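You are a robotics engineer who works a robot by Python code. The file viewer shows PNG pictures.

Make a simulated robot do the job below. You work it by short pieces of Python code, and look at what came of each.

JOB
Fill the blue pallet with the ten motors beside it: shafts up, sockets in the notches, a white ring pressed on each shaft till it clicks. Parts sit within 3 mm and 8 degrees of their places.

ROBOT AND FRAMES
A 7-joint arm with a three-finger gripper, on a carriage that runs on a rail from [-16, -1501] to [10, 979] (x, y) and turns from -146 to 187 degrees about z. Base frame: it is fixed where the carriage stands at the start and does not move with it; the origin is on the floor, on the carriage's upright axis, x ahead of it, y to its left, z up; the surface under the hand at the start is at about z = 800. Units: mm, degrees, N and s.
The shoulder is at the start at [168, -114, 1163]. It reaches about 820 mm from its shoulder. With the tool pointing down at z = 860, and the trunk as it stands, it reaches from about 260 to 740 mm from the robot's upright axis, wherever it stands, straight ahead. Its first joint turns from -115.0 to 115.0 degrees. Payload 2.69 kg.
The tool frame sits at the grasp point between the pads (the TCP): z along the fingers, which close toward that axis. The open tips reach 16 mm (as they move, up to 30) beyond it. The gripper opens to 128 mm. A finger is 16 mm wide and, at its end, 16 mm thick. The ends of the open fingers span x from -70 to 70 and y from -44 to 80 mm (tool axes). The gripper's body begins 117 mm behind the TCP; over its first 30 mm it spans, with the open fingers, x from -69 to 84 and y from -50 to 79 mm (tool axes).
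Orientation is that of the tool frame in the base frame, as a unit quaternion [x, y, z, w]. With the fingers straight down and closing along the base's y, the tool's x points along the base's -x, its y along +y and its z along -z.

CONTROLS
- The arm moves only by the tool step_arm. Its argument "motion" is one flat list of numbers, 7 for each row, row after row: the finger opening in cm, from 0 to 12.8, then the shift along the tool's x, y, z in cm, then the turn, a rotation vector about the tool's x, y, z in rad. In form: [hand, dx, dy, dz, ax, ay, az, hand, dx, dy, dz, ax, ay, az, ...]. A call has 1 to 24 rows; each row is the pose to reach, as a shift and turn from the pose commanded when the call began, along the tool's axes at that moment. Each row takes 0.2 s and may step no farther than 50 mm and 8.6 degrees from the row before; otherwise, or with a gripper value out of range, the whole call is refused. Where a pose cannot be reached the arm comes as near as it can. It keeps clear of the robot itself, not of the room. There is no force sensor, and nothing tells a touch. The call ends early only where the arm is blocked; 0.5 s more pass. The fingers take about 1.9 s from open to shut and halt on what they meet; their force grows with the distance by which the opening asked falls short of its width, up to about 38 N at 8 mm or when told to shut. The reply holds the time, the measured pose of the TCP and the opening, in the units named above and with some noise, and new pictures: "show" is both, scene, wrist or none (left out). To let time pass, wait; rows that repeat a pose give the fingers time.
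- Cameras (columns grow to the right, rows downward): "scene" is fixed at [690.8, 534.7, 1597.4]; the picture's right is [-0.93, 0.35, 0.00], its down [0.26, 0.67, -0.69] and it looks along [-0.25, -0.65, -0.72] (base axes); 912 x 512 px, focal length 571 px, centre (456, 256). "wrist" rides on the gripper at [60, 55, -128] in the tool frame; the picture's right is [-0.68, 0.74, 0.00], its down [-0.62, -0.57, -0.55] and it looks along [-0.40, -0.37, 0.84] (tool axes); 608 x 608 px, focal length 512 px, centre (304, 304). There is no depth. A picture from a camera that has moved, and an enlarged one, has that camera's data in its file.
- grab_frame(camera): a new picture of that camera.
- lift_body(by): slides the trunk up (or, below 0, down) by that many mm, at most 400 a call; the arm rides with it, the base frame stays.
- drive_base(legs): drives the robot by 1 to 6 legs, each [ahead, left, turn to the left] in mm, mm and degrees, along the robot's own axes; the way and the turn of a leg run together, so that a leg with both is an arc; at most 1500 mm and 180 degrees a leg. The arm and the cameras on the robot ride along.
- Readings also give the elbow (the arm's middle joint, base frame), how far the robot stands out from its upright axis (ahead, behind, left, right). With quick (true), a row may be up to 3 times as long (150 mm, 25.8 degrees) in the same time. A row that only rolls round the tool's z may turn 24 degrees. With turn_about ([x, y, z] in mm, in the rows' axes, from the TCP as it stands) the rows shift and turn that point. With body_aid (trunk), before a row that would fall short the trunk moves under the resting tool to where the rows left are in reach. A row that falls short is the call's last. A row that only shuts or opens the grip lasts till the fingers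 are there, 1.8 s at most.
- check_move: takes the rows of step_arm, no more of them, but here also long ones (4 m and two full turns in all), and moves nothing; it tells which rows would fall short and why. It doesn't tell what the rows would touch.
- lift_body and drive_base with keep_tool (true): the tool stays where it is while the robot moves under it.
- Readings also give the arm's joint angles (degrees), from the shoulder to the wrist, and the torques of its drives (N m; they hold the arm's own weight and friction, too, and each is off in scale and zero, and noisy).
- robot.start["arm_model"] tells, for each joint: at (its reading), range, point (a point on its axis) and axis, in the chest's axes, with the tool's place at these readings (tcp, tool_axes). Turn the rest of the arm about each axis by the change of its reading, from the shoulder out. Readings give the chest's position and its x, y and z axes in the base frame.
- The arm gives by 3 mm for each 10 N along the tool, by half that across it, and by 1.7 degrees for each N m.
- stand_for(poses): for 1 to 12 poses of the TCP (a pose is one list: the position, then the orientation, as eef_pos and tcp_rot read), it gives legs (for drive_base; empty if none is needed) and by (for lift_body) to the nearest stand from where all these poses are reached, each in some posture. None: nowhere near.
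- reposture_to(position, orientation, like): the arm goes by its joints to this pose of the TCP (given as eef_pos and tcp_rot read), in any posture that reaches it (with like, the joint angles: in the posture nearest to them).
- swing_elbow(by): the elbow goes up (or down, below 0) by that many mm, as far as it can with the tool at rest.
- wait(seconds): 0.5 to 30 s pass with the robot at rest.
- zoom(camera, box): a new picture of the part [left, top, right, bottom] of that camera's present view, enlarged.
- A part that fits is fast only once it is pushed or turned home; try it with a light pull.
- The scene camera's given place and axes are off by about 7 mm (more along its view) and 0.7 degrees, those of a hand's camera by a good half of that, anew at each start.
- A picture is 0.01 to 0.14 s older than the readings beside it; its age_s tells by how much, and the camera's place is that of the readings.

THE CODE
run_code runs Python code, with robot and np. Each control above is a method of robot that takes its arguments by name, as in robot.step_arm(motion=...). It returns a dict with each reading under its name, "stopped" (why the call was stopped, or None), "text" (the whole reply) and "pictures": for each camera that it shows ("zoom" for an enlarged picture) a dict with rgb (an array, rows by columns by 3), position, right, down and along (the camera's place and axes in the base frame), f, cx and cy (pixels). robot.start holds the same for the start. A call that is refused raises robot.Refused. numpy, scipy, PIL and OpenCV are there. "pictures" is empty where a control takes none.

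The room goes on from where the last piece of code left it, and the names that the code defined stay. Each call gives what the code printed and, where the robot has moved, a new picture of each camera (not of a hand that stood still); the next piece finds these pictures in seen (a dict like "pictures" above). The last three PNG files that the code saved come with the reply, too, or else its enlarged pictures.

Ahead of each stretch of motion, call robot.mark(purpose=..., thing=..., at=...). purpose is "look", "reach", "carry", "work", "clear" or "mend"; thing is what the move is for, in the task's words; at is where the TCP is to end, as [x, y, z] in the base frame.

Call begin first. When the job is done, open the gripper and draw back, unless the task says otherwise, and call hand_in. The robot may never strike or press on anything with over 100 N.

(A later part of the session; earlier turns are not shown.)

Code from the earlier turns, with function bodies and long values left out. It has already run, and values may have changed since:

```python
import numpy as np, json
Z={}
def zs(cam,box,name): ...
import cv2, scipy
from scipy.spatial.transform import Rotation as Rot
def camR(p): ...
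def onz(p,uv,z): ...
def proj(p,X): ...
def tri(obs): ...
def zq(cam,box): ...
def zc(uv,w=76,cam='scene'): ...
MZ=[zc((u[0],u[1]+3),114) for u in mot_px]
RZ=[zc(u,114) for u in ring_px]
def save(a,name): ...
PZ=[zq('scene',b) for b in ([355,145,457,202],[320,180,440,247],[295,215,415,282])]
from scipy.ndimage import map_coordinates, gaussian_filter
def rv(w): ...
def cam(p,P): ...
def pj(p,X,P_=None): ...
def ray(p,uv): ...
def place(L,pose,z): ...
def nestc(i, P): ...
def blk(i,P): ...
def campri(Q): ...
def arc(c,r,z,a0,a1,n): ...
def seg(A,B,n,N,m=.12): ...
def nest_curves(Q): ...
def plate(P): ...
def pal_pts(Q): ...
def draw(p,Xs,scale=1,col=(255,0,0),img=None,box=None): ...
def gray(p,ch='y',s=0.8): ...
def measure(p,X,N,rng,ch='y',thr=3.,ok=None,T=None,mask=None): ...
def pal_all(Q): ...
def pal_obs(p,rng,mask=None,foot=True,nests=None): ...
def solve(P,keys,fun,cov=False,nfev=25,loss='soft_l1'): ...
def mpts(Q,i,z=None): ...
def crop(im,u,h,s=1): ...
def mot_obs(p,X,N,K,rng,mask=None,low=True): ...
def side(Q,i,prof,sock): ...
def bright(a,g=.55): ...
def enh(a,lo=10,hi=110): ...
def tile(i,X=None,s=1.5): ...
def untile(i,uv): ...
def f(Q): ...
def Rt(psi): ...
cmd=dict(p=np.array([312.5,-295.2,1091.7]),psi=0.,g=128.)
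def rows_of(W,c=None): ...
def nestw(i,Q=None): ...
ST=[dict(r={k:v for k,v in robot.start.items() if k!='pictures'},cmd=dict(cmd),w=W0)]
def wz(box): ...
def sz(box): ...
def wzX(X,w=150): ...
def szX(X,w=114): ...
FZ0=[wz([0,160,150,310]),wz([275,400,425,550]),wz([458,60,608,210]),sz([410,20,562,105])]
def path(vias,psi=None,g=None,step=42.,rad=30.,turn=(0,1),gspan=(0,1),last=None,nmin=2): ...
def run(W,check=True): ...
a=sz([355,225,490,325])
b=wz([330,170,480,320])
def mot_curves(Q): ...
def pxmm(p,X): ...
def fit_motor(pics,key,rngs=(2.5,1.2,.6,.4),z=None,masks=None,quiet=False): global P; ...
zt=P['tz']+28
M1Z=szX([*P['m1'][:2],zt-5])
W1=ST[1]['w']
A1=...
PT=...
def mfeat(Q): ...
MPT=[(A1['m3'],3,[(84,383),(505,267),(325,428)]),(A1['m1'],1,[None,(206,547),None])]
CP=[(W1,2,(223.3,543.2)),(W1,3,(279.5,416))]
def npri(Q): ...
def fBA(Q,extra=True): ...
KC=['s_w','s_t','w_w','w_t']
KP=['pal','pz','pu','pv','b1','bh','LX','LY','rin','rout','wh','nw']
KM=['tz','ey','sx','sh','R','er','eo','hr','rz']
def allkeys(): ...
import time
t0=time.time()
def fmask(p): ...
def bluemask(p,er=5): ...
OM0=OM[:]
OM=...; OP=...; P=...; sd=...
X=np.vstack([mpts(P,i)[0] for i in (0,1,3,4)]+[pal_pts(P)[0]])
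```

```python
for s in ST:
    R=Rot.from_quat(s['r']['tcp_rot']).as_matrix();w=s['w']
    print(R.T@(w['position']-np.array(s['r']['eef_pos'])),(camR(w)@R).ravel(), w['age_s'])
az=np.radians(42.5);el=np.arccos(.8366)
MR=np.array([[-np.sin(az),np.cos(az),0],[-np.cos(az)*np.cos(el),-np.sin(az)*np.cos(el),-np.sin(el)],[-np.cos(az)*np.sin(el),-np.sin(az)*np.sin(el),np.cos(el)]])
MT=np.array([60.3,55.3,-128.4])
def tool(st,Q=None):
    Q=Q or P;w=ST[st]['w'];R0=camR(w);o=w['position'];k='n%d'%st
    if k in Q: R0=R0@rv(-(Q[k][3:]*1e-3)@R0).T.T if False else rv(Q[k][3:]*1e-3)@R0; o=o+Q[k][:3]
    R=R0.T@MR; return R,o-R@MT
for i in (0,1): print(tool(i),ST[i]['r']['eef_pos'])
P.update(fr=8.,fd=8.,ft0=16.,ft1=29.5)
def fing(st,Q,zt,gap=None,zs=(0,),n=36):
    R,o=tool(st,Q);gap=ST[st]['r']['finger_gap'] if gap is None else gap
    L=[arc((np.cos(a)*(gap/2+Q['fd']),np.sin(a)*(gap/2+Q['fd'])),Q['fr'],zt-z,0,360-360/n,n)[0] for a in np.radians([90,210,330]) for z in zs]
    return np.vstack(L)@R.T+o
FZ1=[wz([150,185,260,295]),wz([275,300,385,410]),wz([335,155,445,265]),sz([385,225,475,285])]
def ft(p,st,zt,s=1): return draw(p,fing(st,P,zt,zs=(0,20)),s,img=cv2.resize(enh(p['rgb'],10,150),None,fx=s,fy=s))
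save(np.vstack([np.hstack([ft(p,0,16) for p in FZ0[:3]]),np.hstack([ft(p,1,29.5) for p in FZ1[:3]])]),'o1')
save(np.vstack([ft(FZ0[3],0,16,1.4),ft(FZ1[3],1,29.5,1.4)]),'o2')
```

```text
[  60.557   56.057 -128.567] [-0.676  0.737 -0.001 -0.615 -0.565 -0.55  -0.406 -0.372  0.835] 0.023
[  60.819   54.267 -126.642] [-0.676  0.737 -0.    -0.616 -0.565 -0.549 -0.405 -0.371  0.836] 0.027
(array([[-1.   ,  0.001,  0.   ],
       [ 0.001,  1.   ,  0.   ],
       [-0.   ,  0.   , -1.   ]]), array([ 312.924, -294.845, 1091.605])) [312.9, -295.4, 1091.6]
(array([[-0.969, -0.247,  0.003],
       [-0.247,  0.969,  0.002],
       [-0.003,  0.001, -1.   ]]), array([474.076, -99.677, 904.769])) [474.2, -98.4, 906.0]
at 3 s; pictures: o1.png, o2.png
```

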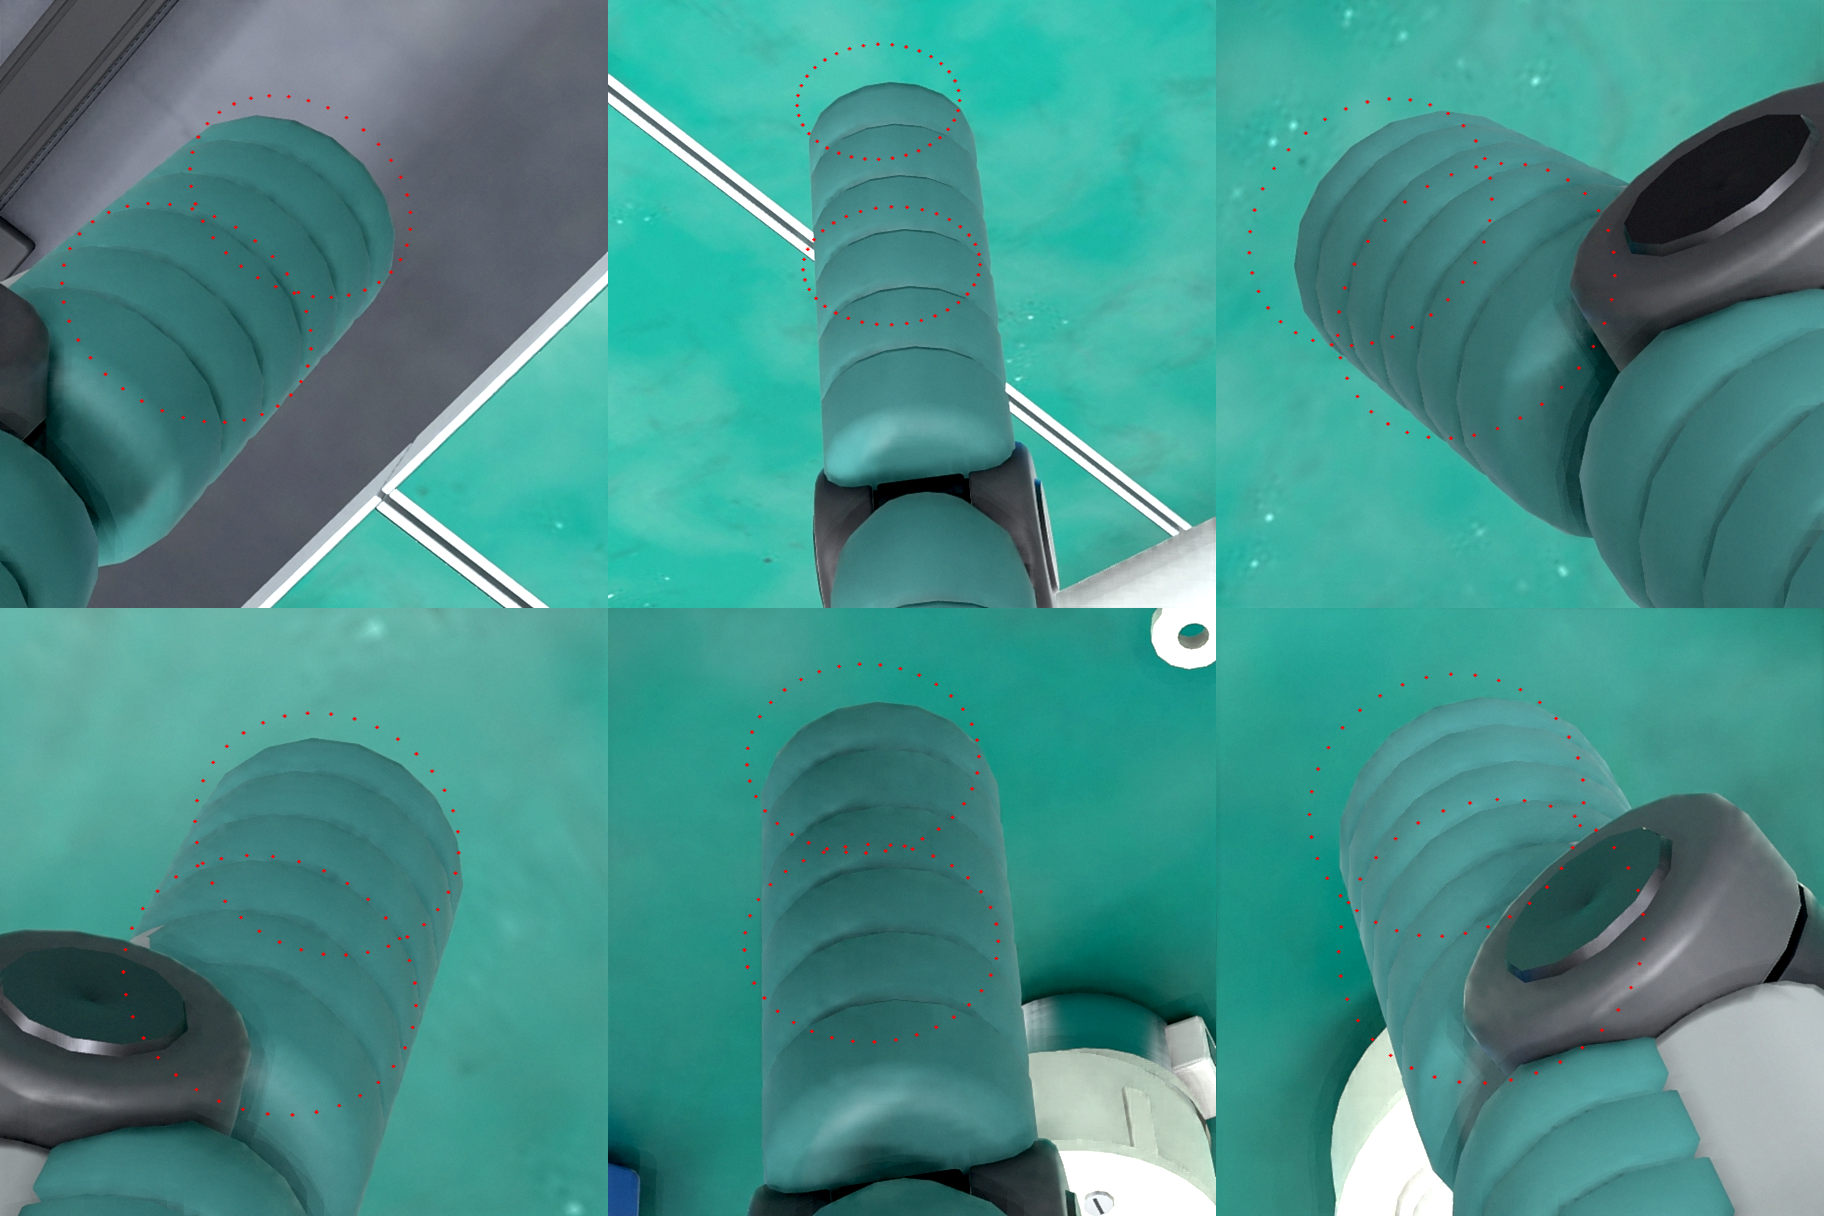

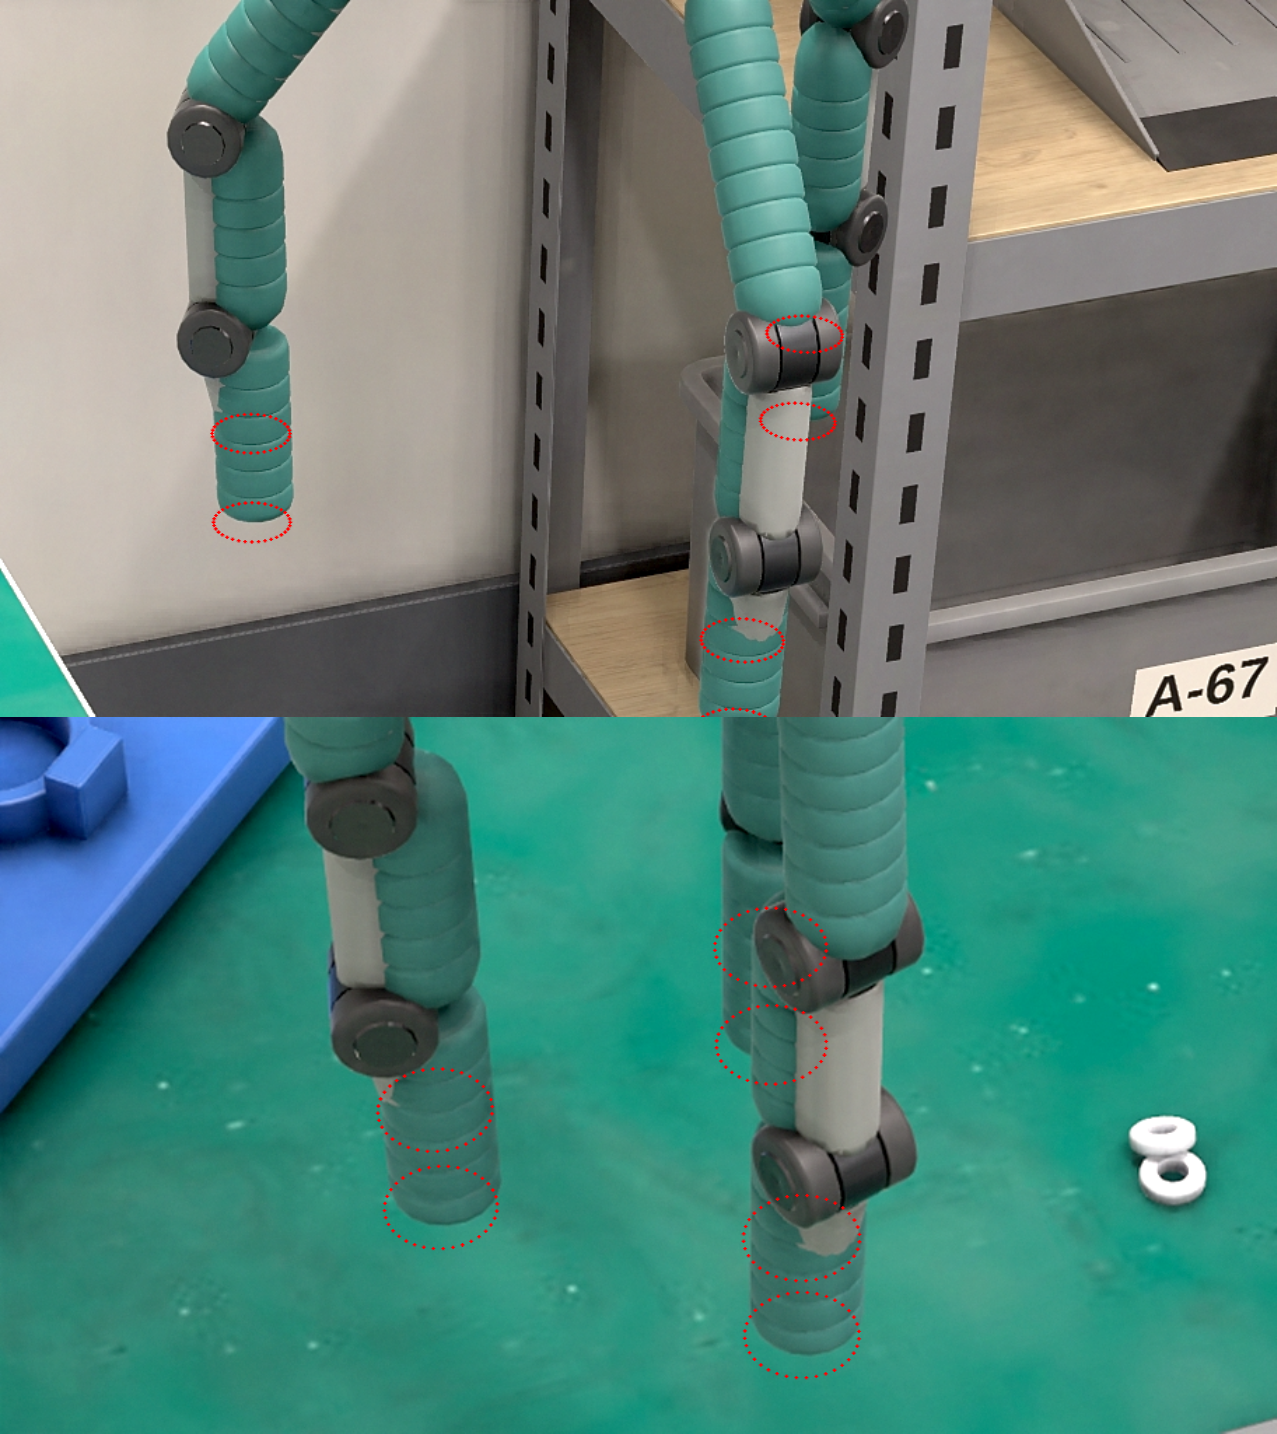

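```python
print([p['position'] for p in [W1]+list(A1.values())+FZ1[:3]])
def chroma(p):
    if 'chr' not in p:
        a=np.log(gaussian_filter(p['rgb'].astype(np.float32),(1,1,0))+8);m=a.mean(2,keepdims=True)
        p['chr']=np.concatenate([a-m,.35*m],2)*100
    return p['chr']
def measure_c(p,X,N3,T,rng,thr=1.2):
    u=pj(p,X);t=pj(p,X+.1*T)-u;t/=np.linalg.norm(t,axis=1)[:,None]+1e-12;n=np.stack([t[:,1],-t[:,0]],-1)
    n*=np.sign(((pj(p,X+.1*N3)-u)*n).sum(1))[:,None]
    H,W=p['rgb'].shape[:2];idx=np.where((u[:,0]>rng+4)&(u[:,0]<W-rng-5)&(u[:,1]>rng+4)&(u[:,1]<H-rng-5))[0]
    s=np.arange(-rng-1,rng+1.01,.25);c=chroma(p);pr=0
    for dt in (-2,-1,0,1,2):
        q=u[idx,None]+s[None,:,None]*n[idx,None]+dt*t[idx,None]
        pr=pr+np.stack([map_coordinates(c[...,k],[q[...,1],q[...,0]],order=1) for k in range(4)],-1)/5
    d=np.linalg.norm(pr[:,8:]-pr[:,:-8],axis=-1)/2;sc=s[4:-4];j=d.argmax(1);m=d.max(1);good=(j>0)&(j<len(sc)-1)&(m>thr)
    w=np.clip(d-0.6*m[:,None],0,None)*(abs(sc[None]-sc[j][:,None])<2.1);off=(w*sc).sum(1)/(w.sum(1)+1e-9)
    return idx[good],(u[idx]+off[:,None]*n[idx])[good],n[idx][good]
P.update(rho=2.5,fr=8.,fd=8.,ft1=29.,fa=0.)
def fsil(p,st,Q,zt,which=(0,1,2),gap=None,L=(0,3,6,9,12,15)):
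    R,o=tool(st,Q);gap=ST[st]['r']['finger_gap'] if gap is None else gap
    oc=R.T@(cam(p,Q)[1]-o);X=[];N=[];T=[];z=np.array([0,0,1.])
    for k in which:
        a=np.radians(90+120*k)+Q['fa'];c=np.array([np.cos(a)*(gap/2+Q['fd']),np.sin(a)*(gap/2+Q['fd']),zt-Q['rho']])
        v=c-oc;a0=np.arctan2(-v[1],-v[0]);b=a0+np.radians(np.linspace(-80,80,15))
        e=np.stack([np.cos(b),np.sin(b),0*b],-1);vv=c+e*Q['fr']-oc
        ph=np.arctan2(-(e*vv).sum(1),vv[:,2]);n=np.cos(ph)[:,None]*e+np.sin(ph)[:,None]*z
        X.append(c+(Q['fr']-Q['rho'])*e+Q['rho']*n);N.append(n);T.append(np.cross(z,e))
        db=np.arccos(Q['fr']/np.hypot(*v[:2]))
        for s in (1,-1):
            e=np.array([np.cos(a0+s*db),np.sin(a0+s*db),0]);X.append(c+e*Q['fr']-np.array(L)[:,None]*z);N.append(np.tile(e,(len(L),1)));T.append(np.tile(z,(len(L),1)))
    return np.vstack(X)@R.T+o,np.vstack(N)@R.T,np.vstack(T)@R.T
FP=[(FZ0[0],0,(2,)),(FZ0[1],0,(1,)),(FZ0[2],0,(0,)),(FZ0[3],0,(1,)),(FZ1[0],1,(2,)),(FZ1[1],1,(1,)),(FZ1[2],1,(0,)),(FZ1[3],1,(0,1))]
GAP={0:128.,1:50.}
def ffing(Q): return np.concatenate([((pj(p,fsil(p,st,Q,Q['ft%d'%st],w,GAP[st])[0][i],Q)-u)*n).sum(1)/(1.2 if p['cam']=='w' else .7) for p,st,w,i,u,n in OF])
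def fall(Q): return np.concatenate([fBA(Q,False),ffing(Q),[(Q['fr']-8)/.3,(Q['fd']-8)/.5,(Q['rho']-2.5)/1,Q['fa']/.001]])
# hand-picked outline points for a first step
mk=[(0,(260,116),'t'),(1,(890-608,83),'t'),(2,(1295-1216,262),'l'),(4,(315,739-608),'t'),(5,(878-608,702-608),'t'),(6,(1340-1216,850-608),'l')]
def f0(Q):
    r=[fBA(Q,False)]
    for j,u,_ in mk:
        p,st,w=FP[j];U=pj(p,fsil(p,st,Q,Q['ft%d'%st],w,GAP[st])[0],Q)
        r.append([(U[:,1].min()-u[1])/.3 if _=='t' else (U[:,0].min()-u[0])/.3])
    U=pj(FZ0[3],fsil(FZ0[3],0,Q,16,(1,),128)[0],Q);r.append([(U[:,1].max()-372.3)/.2])
    return np.concatenate(r)
P,r=solve(P,allkeys()+['ft1'],f0,nfev=6,loss='linear');print(P['w_t'],P['ft1'])
for rng in (12,6,4):
    OF=[(p,st,w)+measure_c(p,*fsil(p,st,P,P['ft%d'%st],w,GAP[st]),rng if p['cam']=='w' else rng/2+1) for p,st,w in FP]
    P,r,sd=solve(P,allkeys()+['ft1','fr','fd','rho'],fall,cov=True,nfev=6)
    print([len(o[3]) for o in OF],np.median(abs(ffing(P))))
for k in KC+['tz','pz','pal','m1','n0','n1','ft1','fr','fd','rho']: print(k,np.round(P[k],4),np.round(sd[k],4))
def ft(j,s=1):
    p,st,w=FP[j];return draw(p,fsil(p,st,P,P['ft%d'%st],w,GAP[st])[0],s,img=cv2.resize(enh(p['rgb'],10,150),None,fx=s,fy=s))
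save(np.vstack([np.hstack([ft(j) for j in (0,1,2)]),np.hstack([ft(j) for j in (4,5,6)])]),'o1')
save(np.vstack([ft(3,1.4),ft(7,1.4)]),'o2')
```

```text
[array([ 401.6,  -61.2, 1032.6]), array([ 401.6,  -61.2, 1032.6]), array([ 401.6,  -61.2, 1032.6]), array([ 401.6,  -61.2, 1032.6]), array([ 401.6,  -61.2, 1032.6]), array([ 401.6,  -61.2, 1032.6]), array([ 401.6,  -61.2, 1032.6]), array([ 401.6,  -61.2, 1032.6]), array([ 401.6,  -61.2, 1032.6]), array([ 401.6,  -61.2, 1032.6]), array([ 401.6,  -61.2, 1032.6])]
[-0.377 -1.468  2.993] 30.273625612447898
[27, 27, 27, 27, 27, 27, 26, 54] 0.6606740294872058
[27, 27, 26, 27, 27, 27, 26, 53] 0.6379986498287917
[27, 27, 24, 27, 24, 27, 25, 54] 0.5617089979511068
s_w [ 0.003 -0.009  0.006] [0.    0.001 0.001]
s_t [ 7.904  1.852 17.699] [0.807 0.69  1.016]
w_w [-0.004  0.001  0.002] [0.001 0.001 0.   ]
w_t [-0.256 -1.012  3.379] [0.104 0.197 0.229]
tz 801.4894 0.922
pz 816.634 0.9235
pal [ 503.896 -342.493   -0.825] [0.614 0.305 0.001]
m1 [519.591 -78.093   0.831] [0.603 0.27  0.002]
n0 [ 0.583  0.074 -0.637  0.394  0.103  0.182] [0.604 0.252 0.885 0.573 0.551 0.579]
n1 [-0.462 -0.078  0.857 -0.42  -0.018 -0.528] [0.594 0.252 0.895 0.535 0.551 0.622]
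ft1 30.0181 0.0683
fr 7.9235 0.0124
fd 7.7413 0.0317
rho 3.0182 0.3448
at 3 s; pictures: o1.png, o2.png
```

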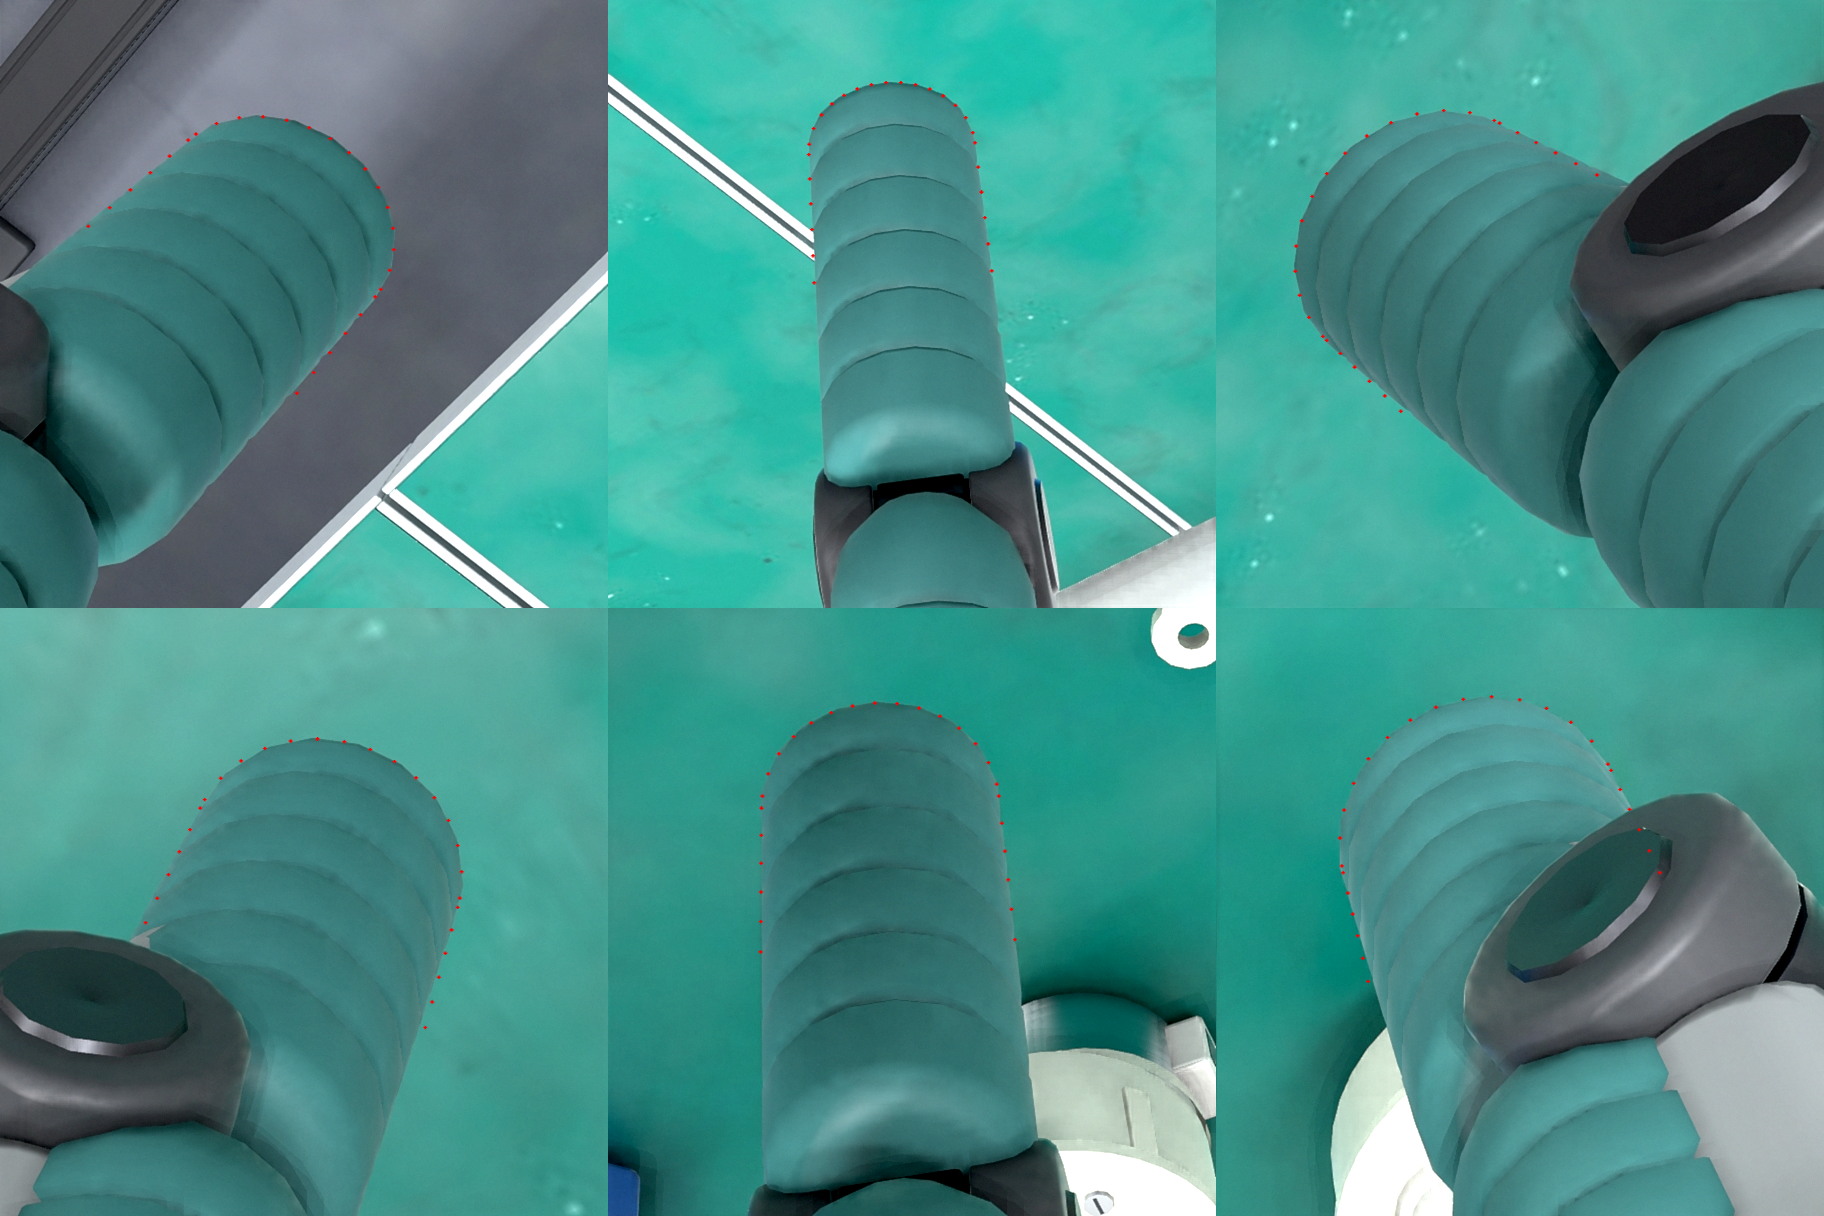

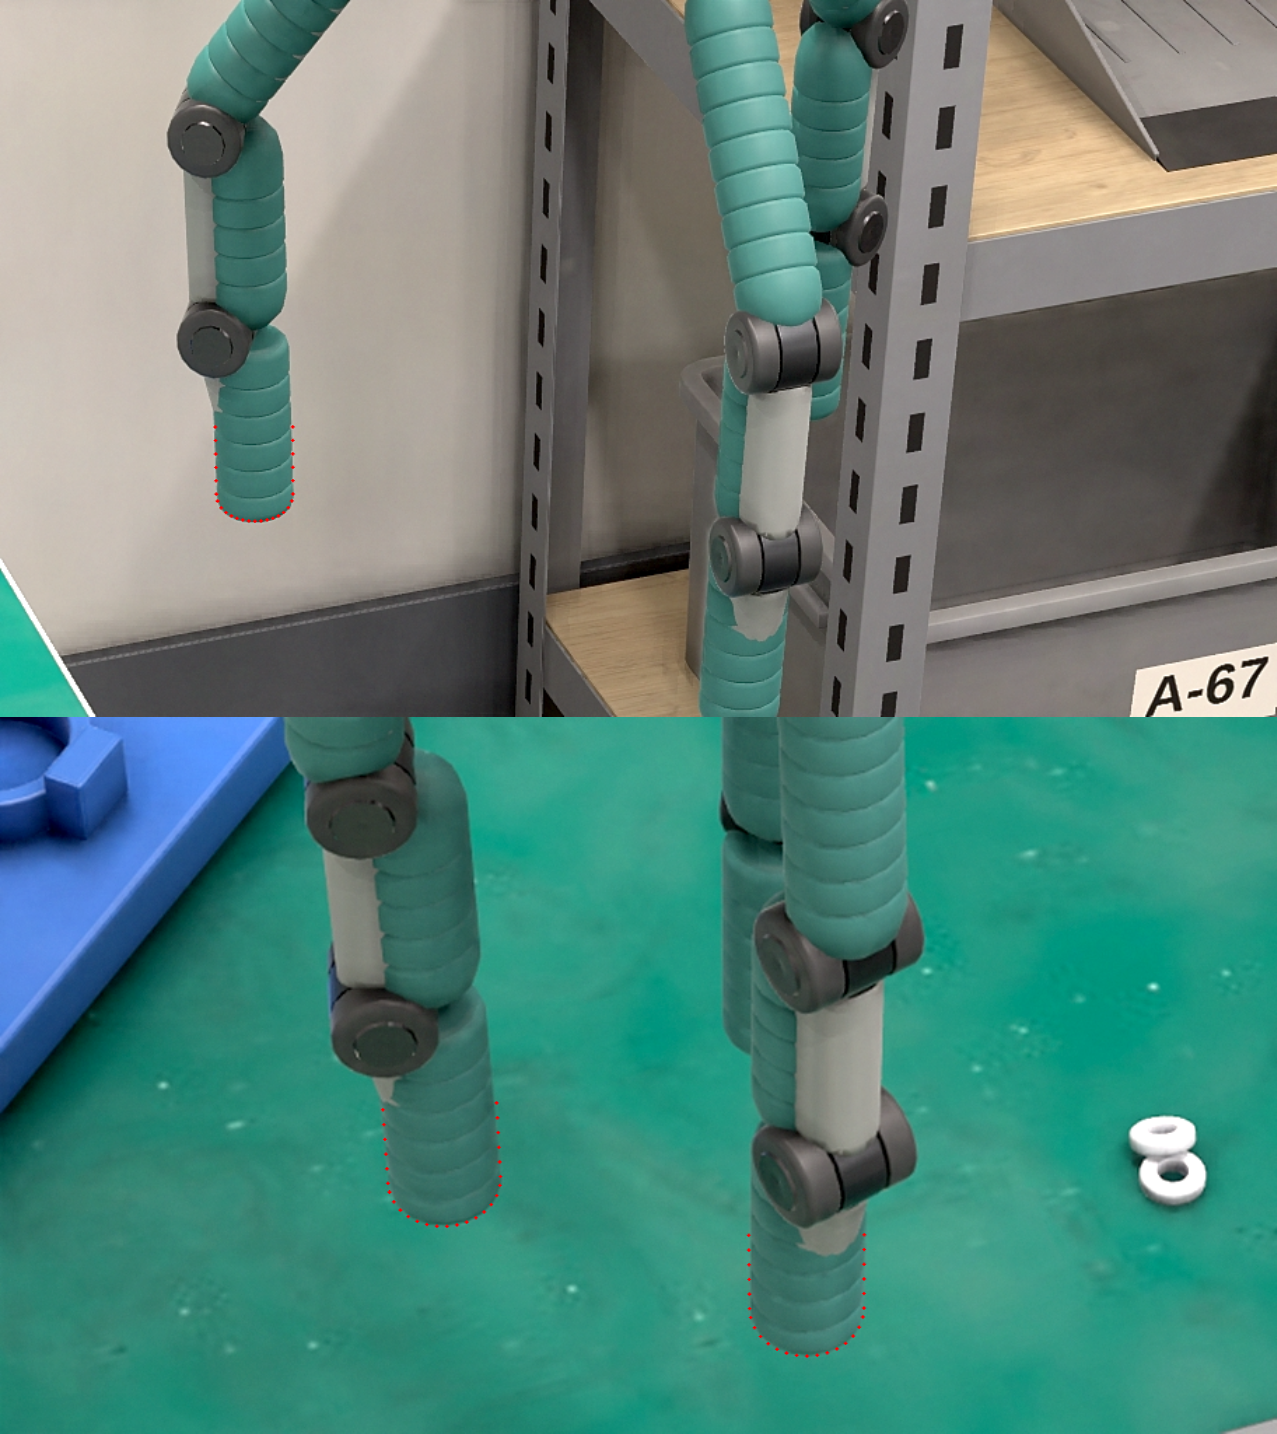

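```python
def settle():
    last=None
    for i in range(12):
        w=robot.grab_frame(camera='wrist')['pictures']['wrist']
        if last is not None and np.array_equal(w['position'],last['position']) and np.array_equal(w['right'],last['right']): break
        last=w;time.sleep(.25)
    return w
def run(W,check=True):
    assert len(W)<=24,len(W)
    if check:
        t=robot.check_move(motion=rows_of(W))['text']
        assert 'every row is in reach' in t,t
    r=robot.step_arm(motion=rows_of(W))
    x=W[-1];cmd.update(p=np.array(x[:3],float),psi=float(x[3]),g=float(x[4]))
    w=settle();w['cam']='w';w['st']=len(ST);w['position']=np.array(w['position'],float)
    ST.append(dict(r=r,cmd=dict(cmd),w=w))
    R,o=tool(len(ST)-1)
    e=Rot.from_matrix(R@Rt(cmd['psi']).T).as_rotvec(degrees=True)
    print('st',len(ST)-1,'rows',len(W),'t',r['time'],'cmd',cmd['p'].round(1),round(cmd['psi'],1),'read',(np.array(r['eef_pos'])-cmd['p']).round(1),'pic',(o-cmd['p']).round(1),e.round(2),'gap',r['finger_gap'],'j',r['joint angles'],'tq',r['joint torques'],'STOPPED '+str(r['stopped']) if r['stopped'] else '')
    if r['stopped']: raise RuntimeError(r['text'])
    return r
def off(st=None):
    st=len(ST)-1 if st is None else st;R,o=tool(st);return o-ST[st]['cmd']['p']
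print(off(0),off(1))
m=P['m1'];o=off(1)*[1,1,0]
tgt=np.array([m[0],m[1],P['tz']+28-12+30])-o
robot.mark(purpose='reach',thing='motor',at=list(tgt))
W=path([tgt+[0,0,42],tgt],psi=np.degrees(m[2])-30,rad=18,step=22,turn=(0,.6))
print(np.array(W).round(1))
r=run(W)
g1=wzX([m[0],m[1],P['tz']+28],220);g2=szX([m[0],m[1],P['tz']+28])
X=np.vstack([mpts(P,1)[0]])
save(draw(g1,X,1.5),'o1');save(draw(g2,X,1.5),'o2')
```

```text
[ 1.01   0.335 -0.308] [0.821 1.062 0.17 ]
[[484.  -95.5 901.2  15.5  50. ]
 [502.6 -86.7 894.9  16.6  50. ]
 [517.1 -79.9 881.7  17.6  50. ]
 [518.8 -79.2 860.4  17.6  50. ]
 [518.8 -79.2 847.5  17.6  50. ]]
st 2 rows 5 t 4.2 cmd [518.8 -79.2 847.5] 17.6 read [ 1.1  1.3 -0.1] pic [ 1.9  0.7 -0.1] [-0.05 -0.14 -0.08] gap 49.6 j [10.3, -1.1, 47.4, 123.1, -2.7, 11.0, -29.6] tq [0.2, 0.09, -16.91, -1.29, -0.04, -0.03, 0.05]
at 4 s; pictures: scene, wrist, o1.png, o2.png
```

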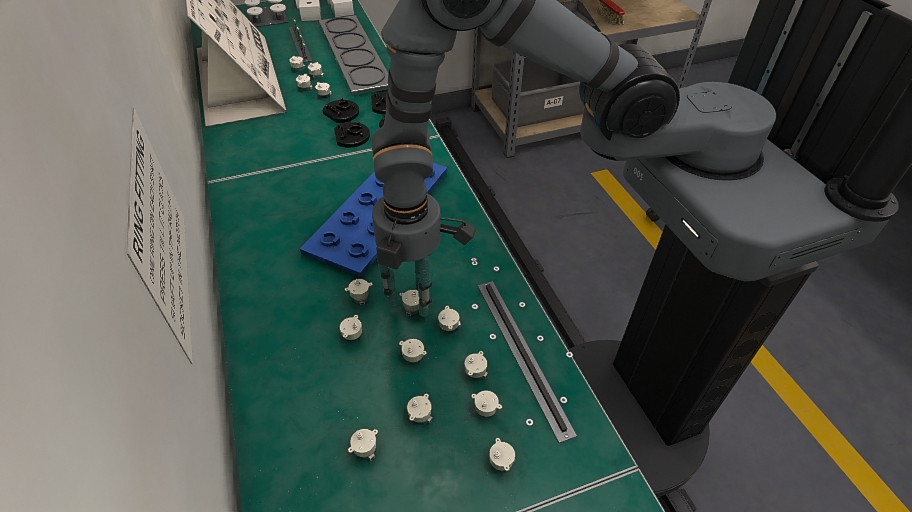

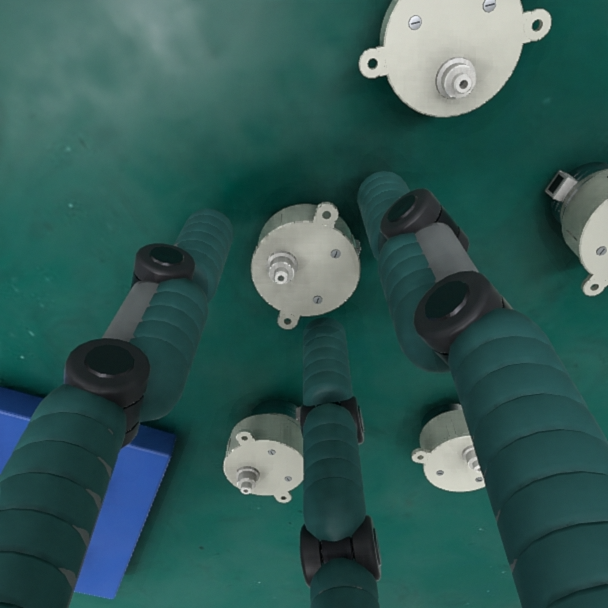

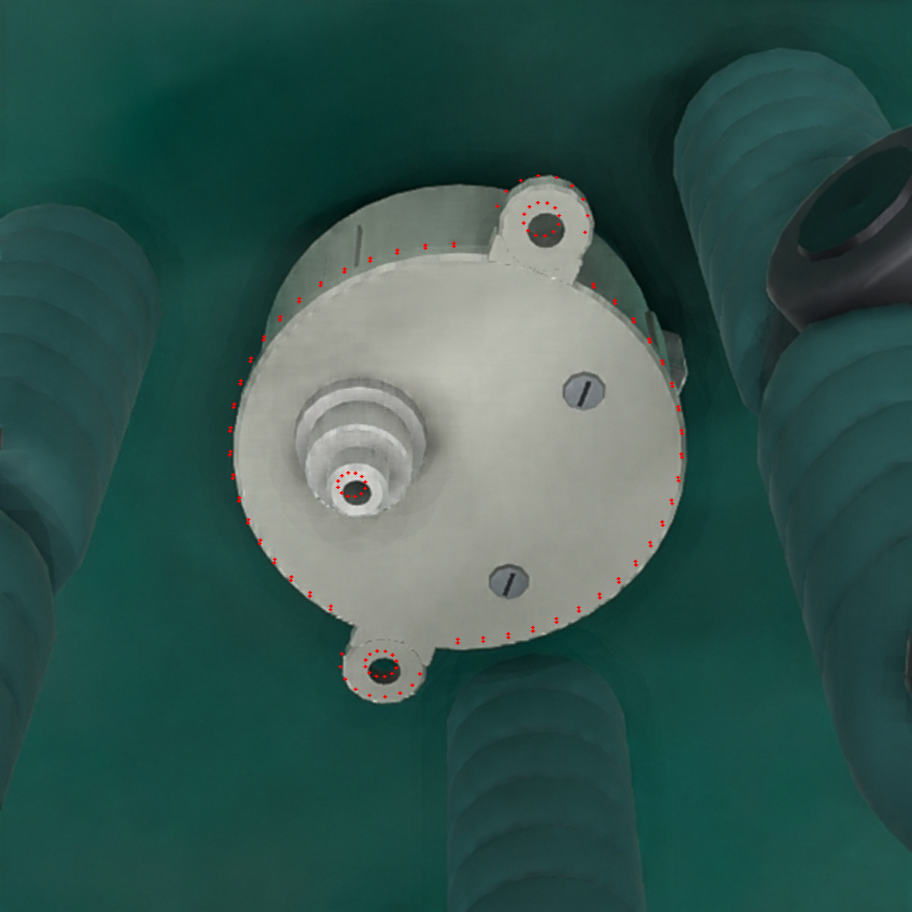

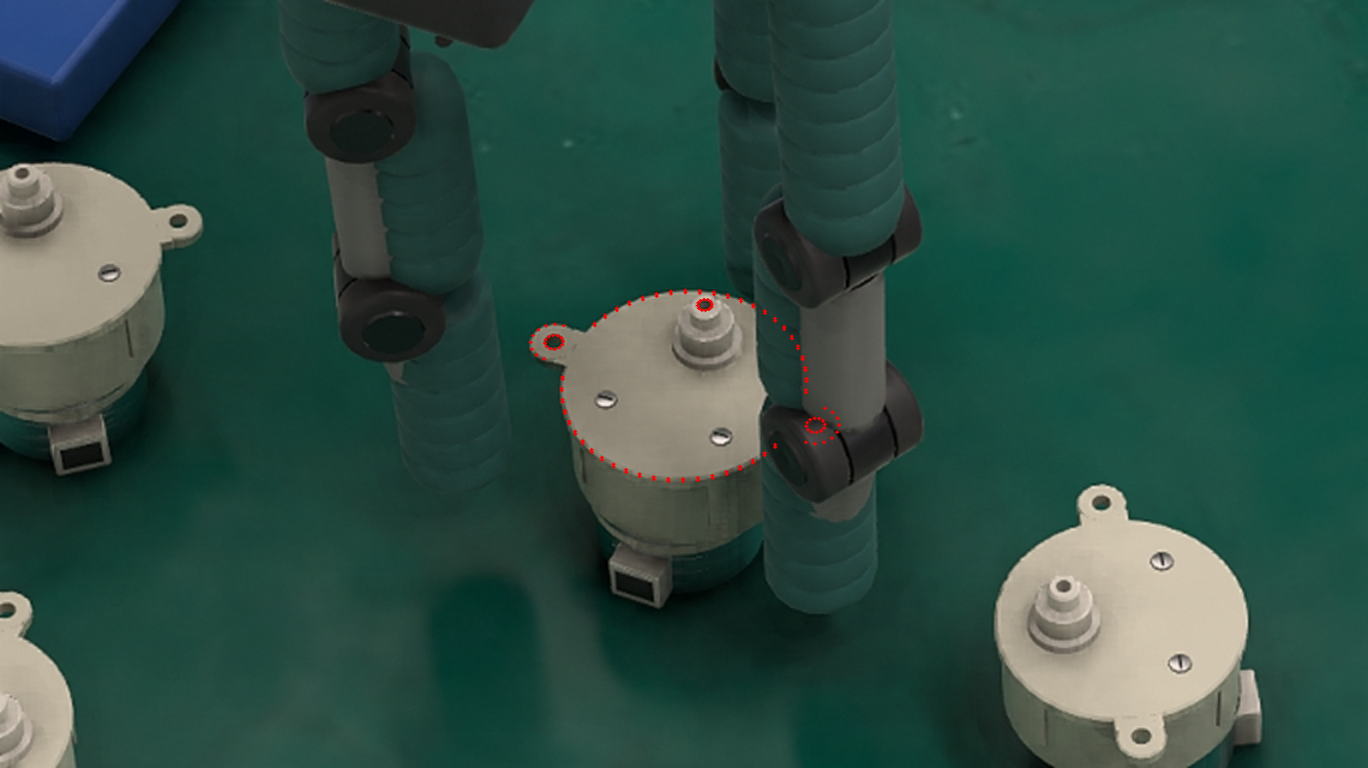

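```python
def npri(Q): return np.concatenate([Q[k]/np.array([.5,.5,.5,1,1,1]) for k in Q if k[0]=='n' and k[1:].isdigit()])
def mtop(i): return np.array([*P['m%d'%i][:2],P['tz']+28+P.get('dz%d'%i,0)])
def inview(X,mar=20):
    w=ST[-1]['w'];u=pj(w,X);R,o=cam(w,P);return (X-o)@R[2]>50 and (u>mar).all() and (u<608-mar).all()
def mzoom(i):
    w=ST[-1]['w'];X=mtop(i);return wzX(X,float(np.clip(58*pxmm(w,X),102,260)))
def add_stop(ms):
    global P,OM
    st=len(ST)-1;P['n%d'%st]=np.zeros(6)
    pics=[(mzoom(i),i) for i in ms]
    for p,i in pics: p['sg']=max(.7,pxmm(p,mtop(i))*.1)
    for rm in (1.5,.7,.4):
        O=[(p,i)+mot_obs(p,*mpts(P,i,mtop(i)[2]),max(2,rm*pxmm(p,mtop(i))),low=False) for p,i in pics]
        def f(Q):
            L=mot_curves(Q)[0]
            return np.concatenate([npri(Q)]+[((pj(p,place(L[i],Q['m%d'%m],mtop(m)[2]),Q)-u)*n).sum(1)/p['sg'] for p,m,i,u,n in O])
        P,r=solve(P,['n%d'%st],f)
    print('stop',st,P['n%d'%st].round(2),[(o[1],len(o[2])) for o in O],np.median(abs(r.fun)).round(2))
    OM+=O;return O
def BA(show=True):
    global P
    P,r,sd=solve(P,allkeys()+['ft1','fr','fd','rho'],fall,cov=True,nfev=5)
    if show:
        for k in KC+['tz','pz','pal','pu','pv','R','sh']: print(k,np.round(P[k],4),np.round(sd[k],4))
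        print(np.array([P[k] for k in P if k[0]=='n' and k[1:].isdigit()]).round(2))
O=add_stop([1,3,0,2,4]);BA()
R,o=tool(2);print('tool',o,'motor',mtop(1),'diff',mtop(1)-o,'off',off())
save(np.hstack([draw(x[0],mpts(P,x[1])[0][x[2]]) for x in O[:3]]),'o1')
```

```text
stop 2 [-0.97  0.04  0.58 -1.07 -0.55  0.53] [(1, 84), (3, 69), (0, 78), (2, 48), (4, 27)] 0.42
s_w [ 0.003 -0.009  0.006] [0.    0.001 0.001]
s_t [ 7.3    2.105 18.046] [0.706 0.449 0.916]
w_w [-0.004  0.001  0.002] [0.001 0.001 0.   ]
w_t [-0.28  -1.035  3.448] [0.111 0.195 0.227]
tz 801.0921 0.4951
pz 816.2228 0.5
pal [ 504.305 -342.54    -0.825] [0.476 0.371 0.001]
pu 65.7103 0.0487
pv 63.7072 0.0564
R 17.3772 0.0165
sh 8.539 0.0258
[[ 1.06  0.11 -1.05  0.48  0.39  0.04]
 [-0.04 -0.15  0.46 -0.19 -0.01 -0.85]
 [-0.55  0.03  0.15 -0.51 -0.29  0.21]]
tool [520.081 -78.387 847.528] motor [520.034 -78.15  829.092] diff [ -0.046   0.237 -18.436] off [1.31  0.768 0.039]
at 4 s; pictures: o1.png
```

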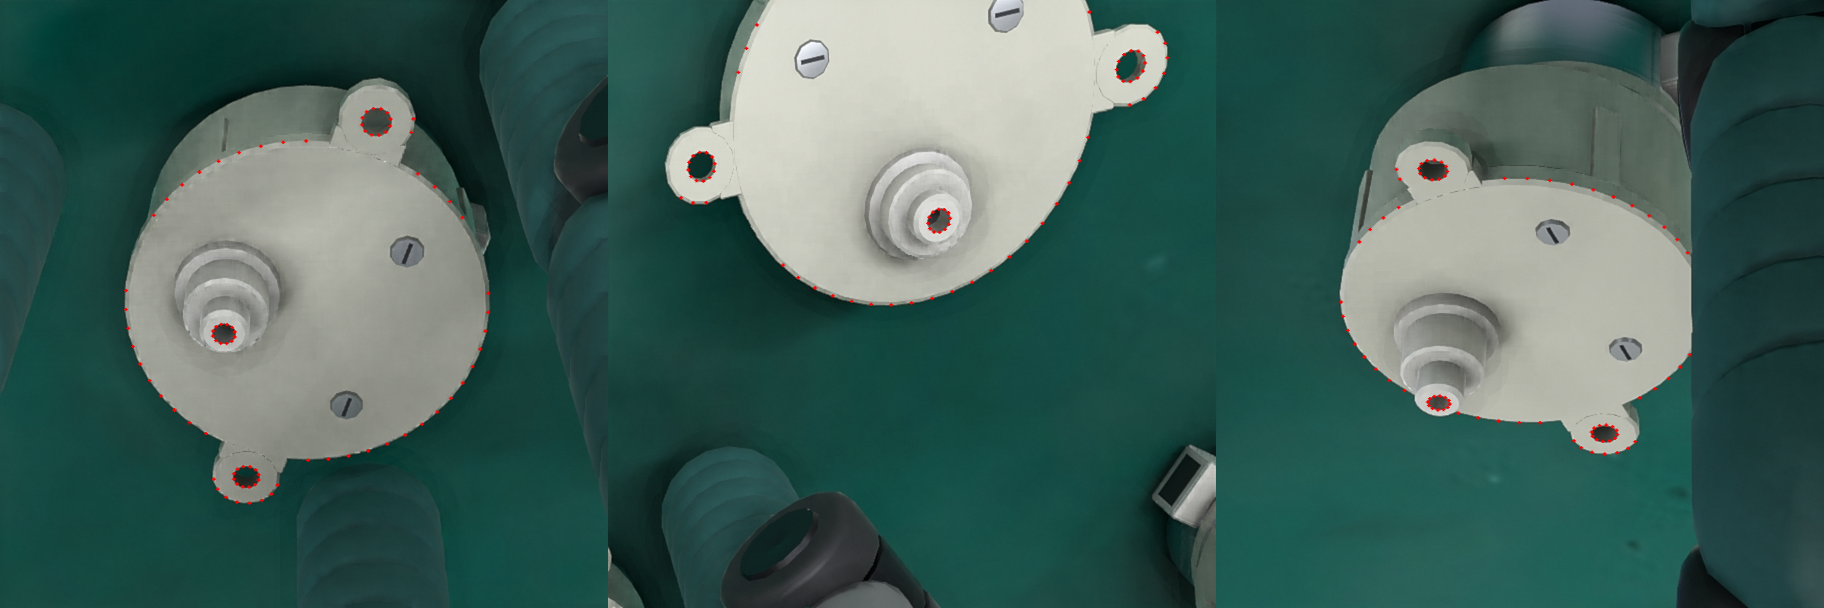

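```python
def hold(g): return (*cmd['p'],cmd['psi'],g)
r=run([hold(28.)],check=False)
assert 30<r['finger_gap']<38
def wrap(a): return (a+180)%360-180
def seat(i):
    th=P['pal'][2];return nestw(i)-P['co']*np.array([np.cos(th),np.sin(th),0])
OFF=np.array([1.2,.7,0])
ZC=916.
def carry(n,dpsi):
    t=seat(n)+[0,0,46.4+15]-OFF;p=cmd['p']
    robot.mark(purpose='carry',thing='motor',at=list(t-[0,0,15]))
    W=path([[p[0],p[1],ZC+4],[t[0],t[1],ZC+4],t],psi=cmd['psi']+dpsi,rad=32,turn=(.04,.96))
    return run(W)
r=carry(0,wrap(np.degrees(P['pal'][2]-P['m1'][2])))
```

```text
st 3 rows 1 t 5.5 cmd [518.8 -79.2 847.5] 17.6 read [0.9 1.4 0.1] pic [1.8 0.8 0.1] [-0.07 -0.17 -0.06] gap 33.9 j [10.3, -1.1, 47.3, 123.2, -2.8, 10.9, -29.5] tq [0.25, -0.15, -16.71, -1.42, -0.03, 0.03, 0.03] 
st 4 rows 14 t 8.7 cmd [ 425.5 -452.9  877.6] -77.1 read [-3.4 -0.8  1.1] pic [-3.1 -2.4 -0.3] [-0.08 -0.15  0.03] gap 33.9 j [36.7, 20.1, 55.4, 85.6, -11.5, 45.2, 8.2] tq [-0.37, 0.26, -21.71, -3.91, 0.09, -0.06, -0.01]
at 9 s; pictures: scene, wrist
```

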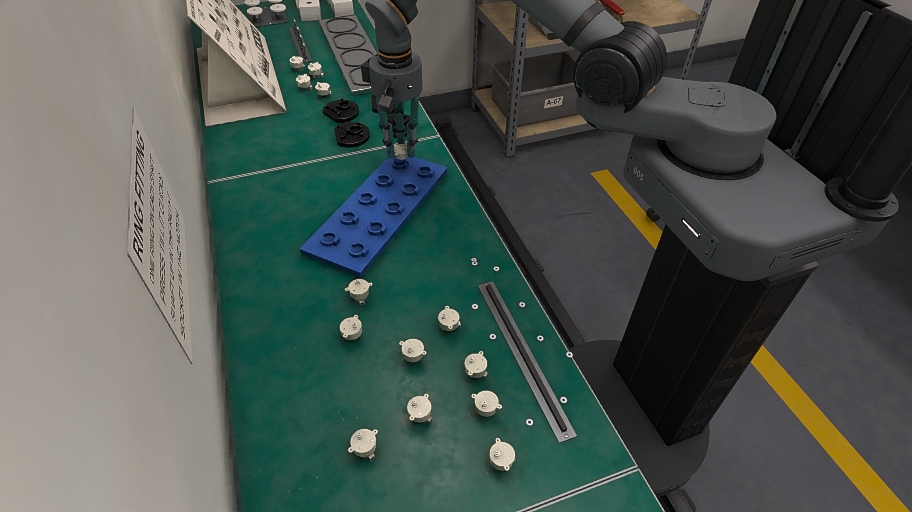

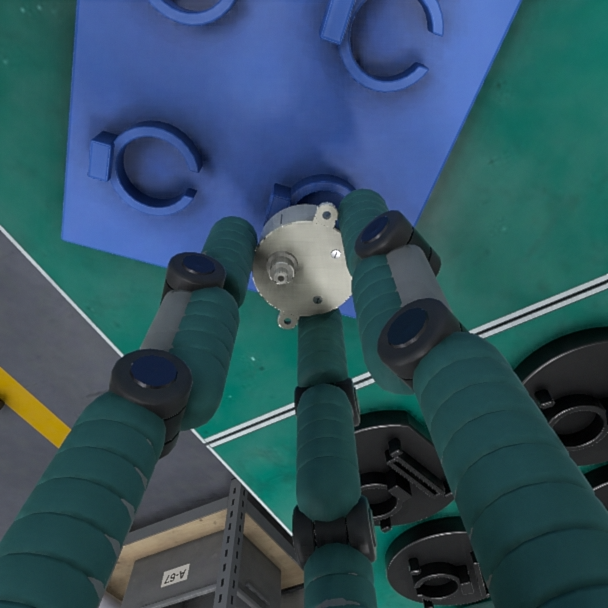

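```python
def nzoom(i):
    X=nestw(i)+[0,0,6];return wzX(X,float(np.clip(60*pxmm(ST[-1]['w'],X),102,260)))
def add_pal(ns,keep=True,rms=(2.,1.,.5)):
    global P,OP
    st=len(ST)-1;P.setdefault('n%d'%st,np.zeros(6))
    pics=[(nzoom(i),i) for i in ns]
    for rm in rms:
        O=[]
        for p,i in pics:
            s=pxmm(p,nestw(i));p['sg']=max(.7,s*.12)
            O.append((p,)+pal_obs(p,max(2,rm*s),bluemask(p,int(rm*s)+2),nests=[i]))
        def f(Q):
            X=pal_all(Q)[0];return np.concatenate([npri(Q)]+[((pj(p,X[i],Q)-u)*n).sum(1)/p['sg'] for p,i,u,n in O])
        P,r=solve(P,['n%d'%st],f)
    print('stop',st,P['n%d'%st].round(2),[len(o[1]) for o in O],np.median(abs(r.fun)).round(2))
    if keep: OP+=O
    return O
O=add_pal([5,1,6,0])
X=pal_all(P)[0]
save(np.vstack([np.hstack([draw(o[0],X[o[1]]) for o in O[j:j+2]]) for j in (0,2)]),'o1')
SH=szX(nestw(0)+[0,0,25],100);save(SH['rgb'],'o2')
save(draw(ST[-1]['w'],pal_pts(P)[0],2),'o3')
```

```text
stop 4 [ 0.39  2.26  1.   -0.72 -0.14 -1.96] [44, 18, 1, 13] 0.88
at 9 s; pictures: o1.png, o2.png, o3.png
```

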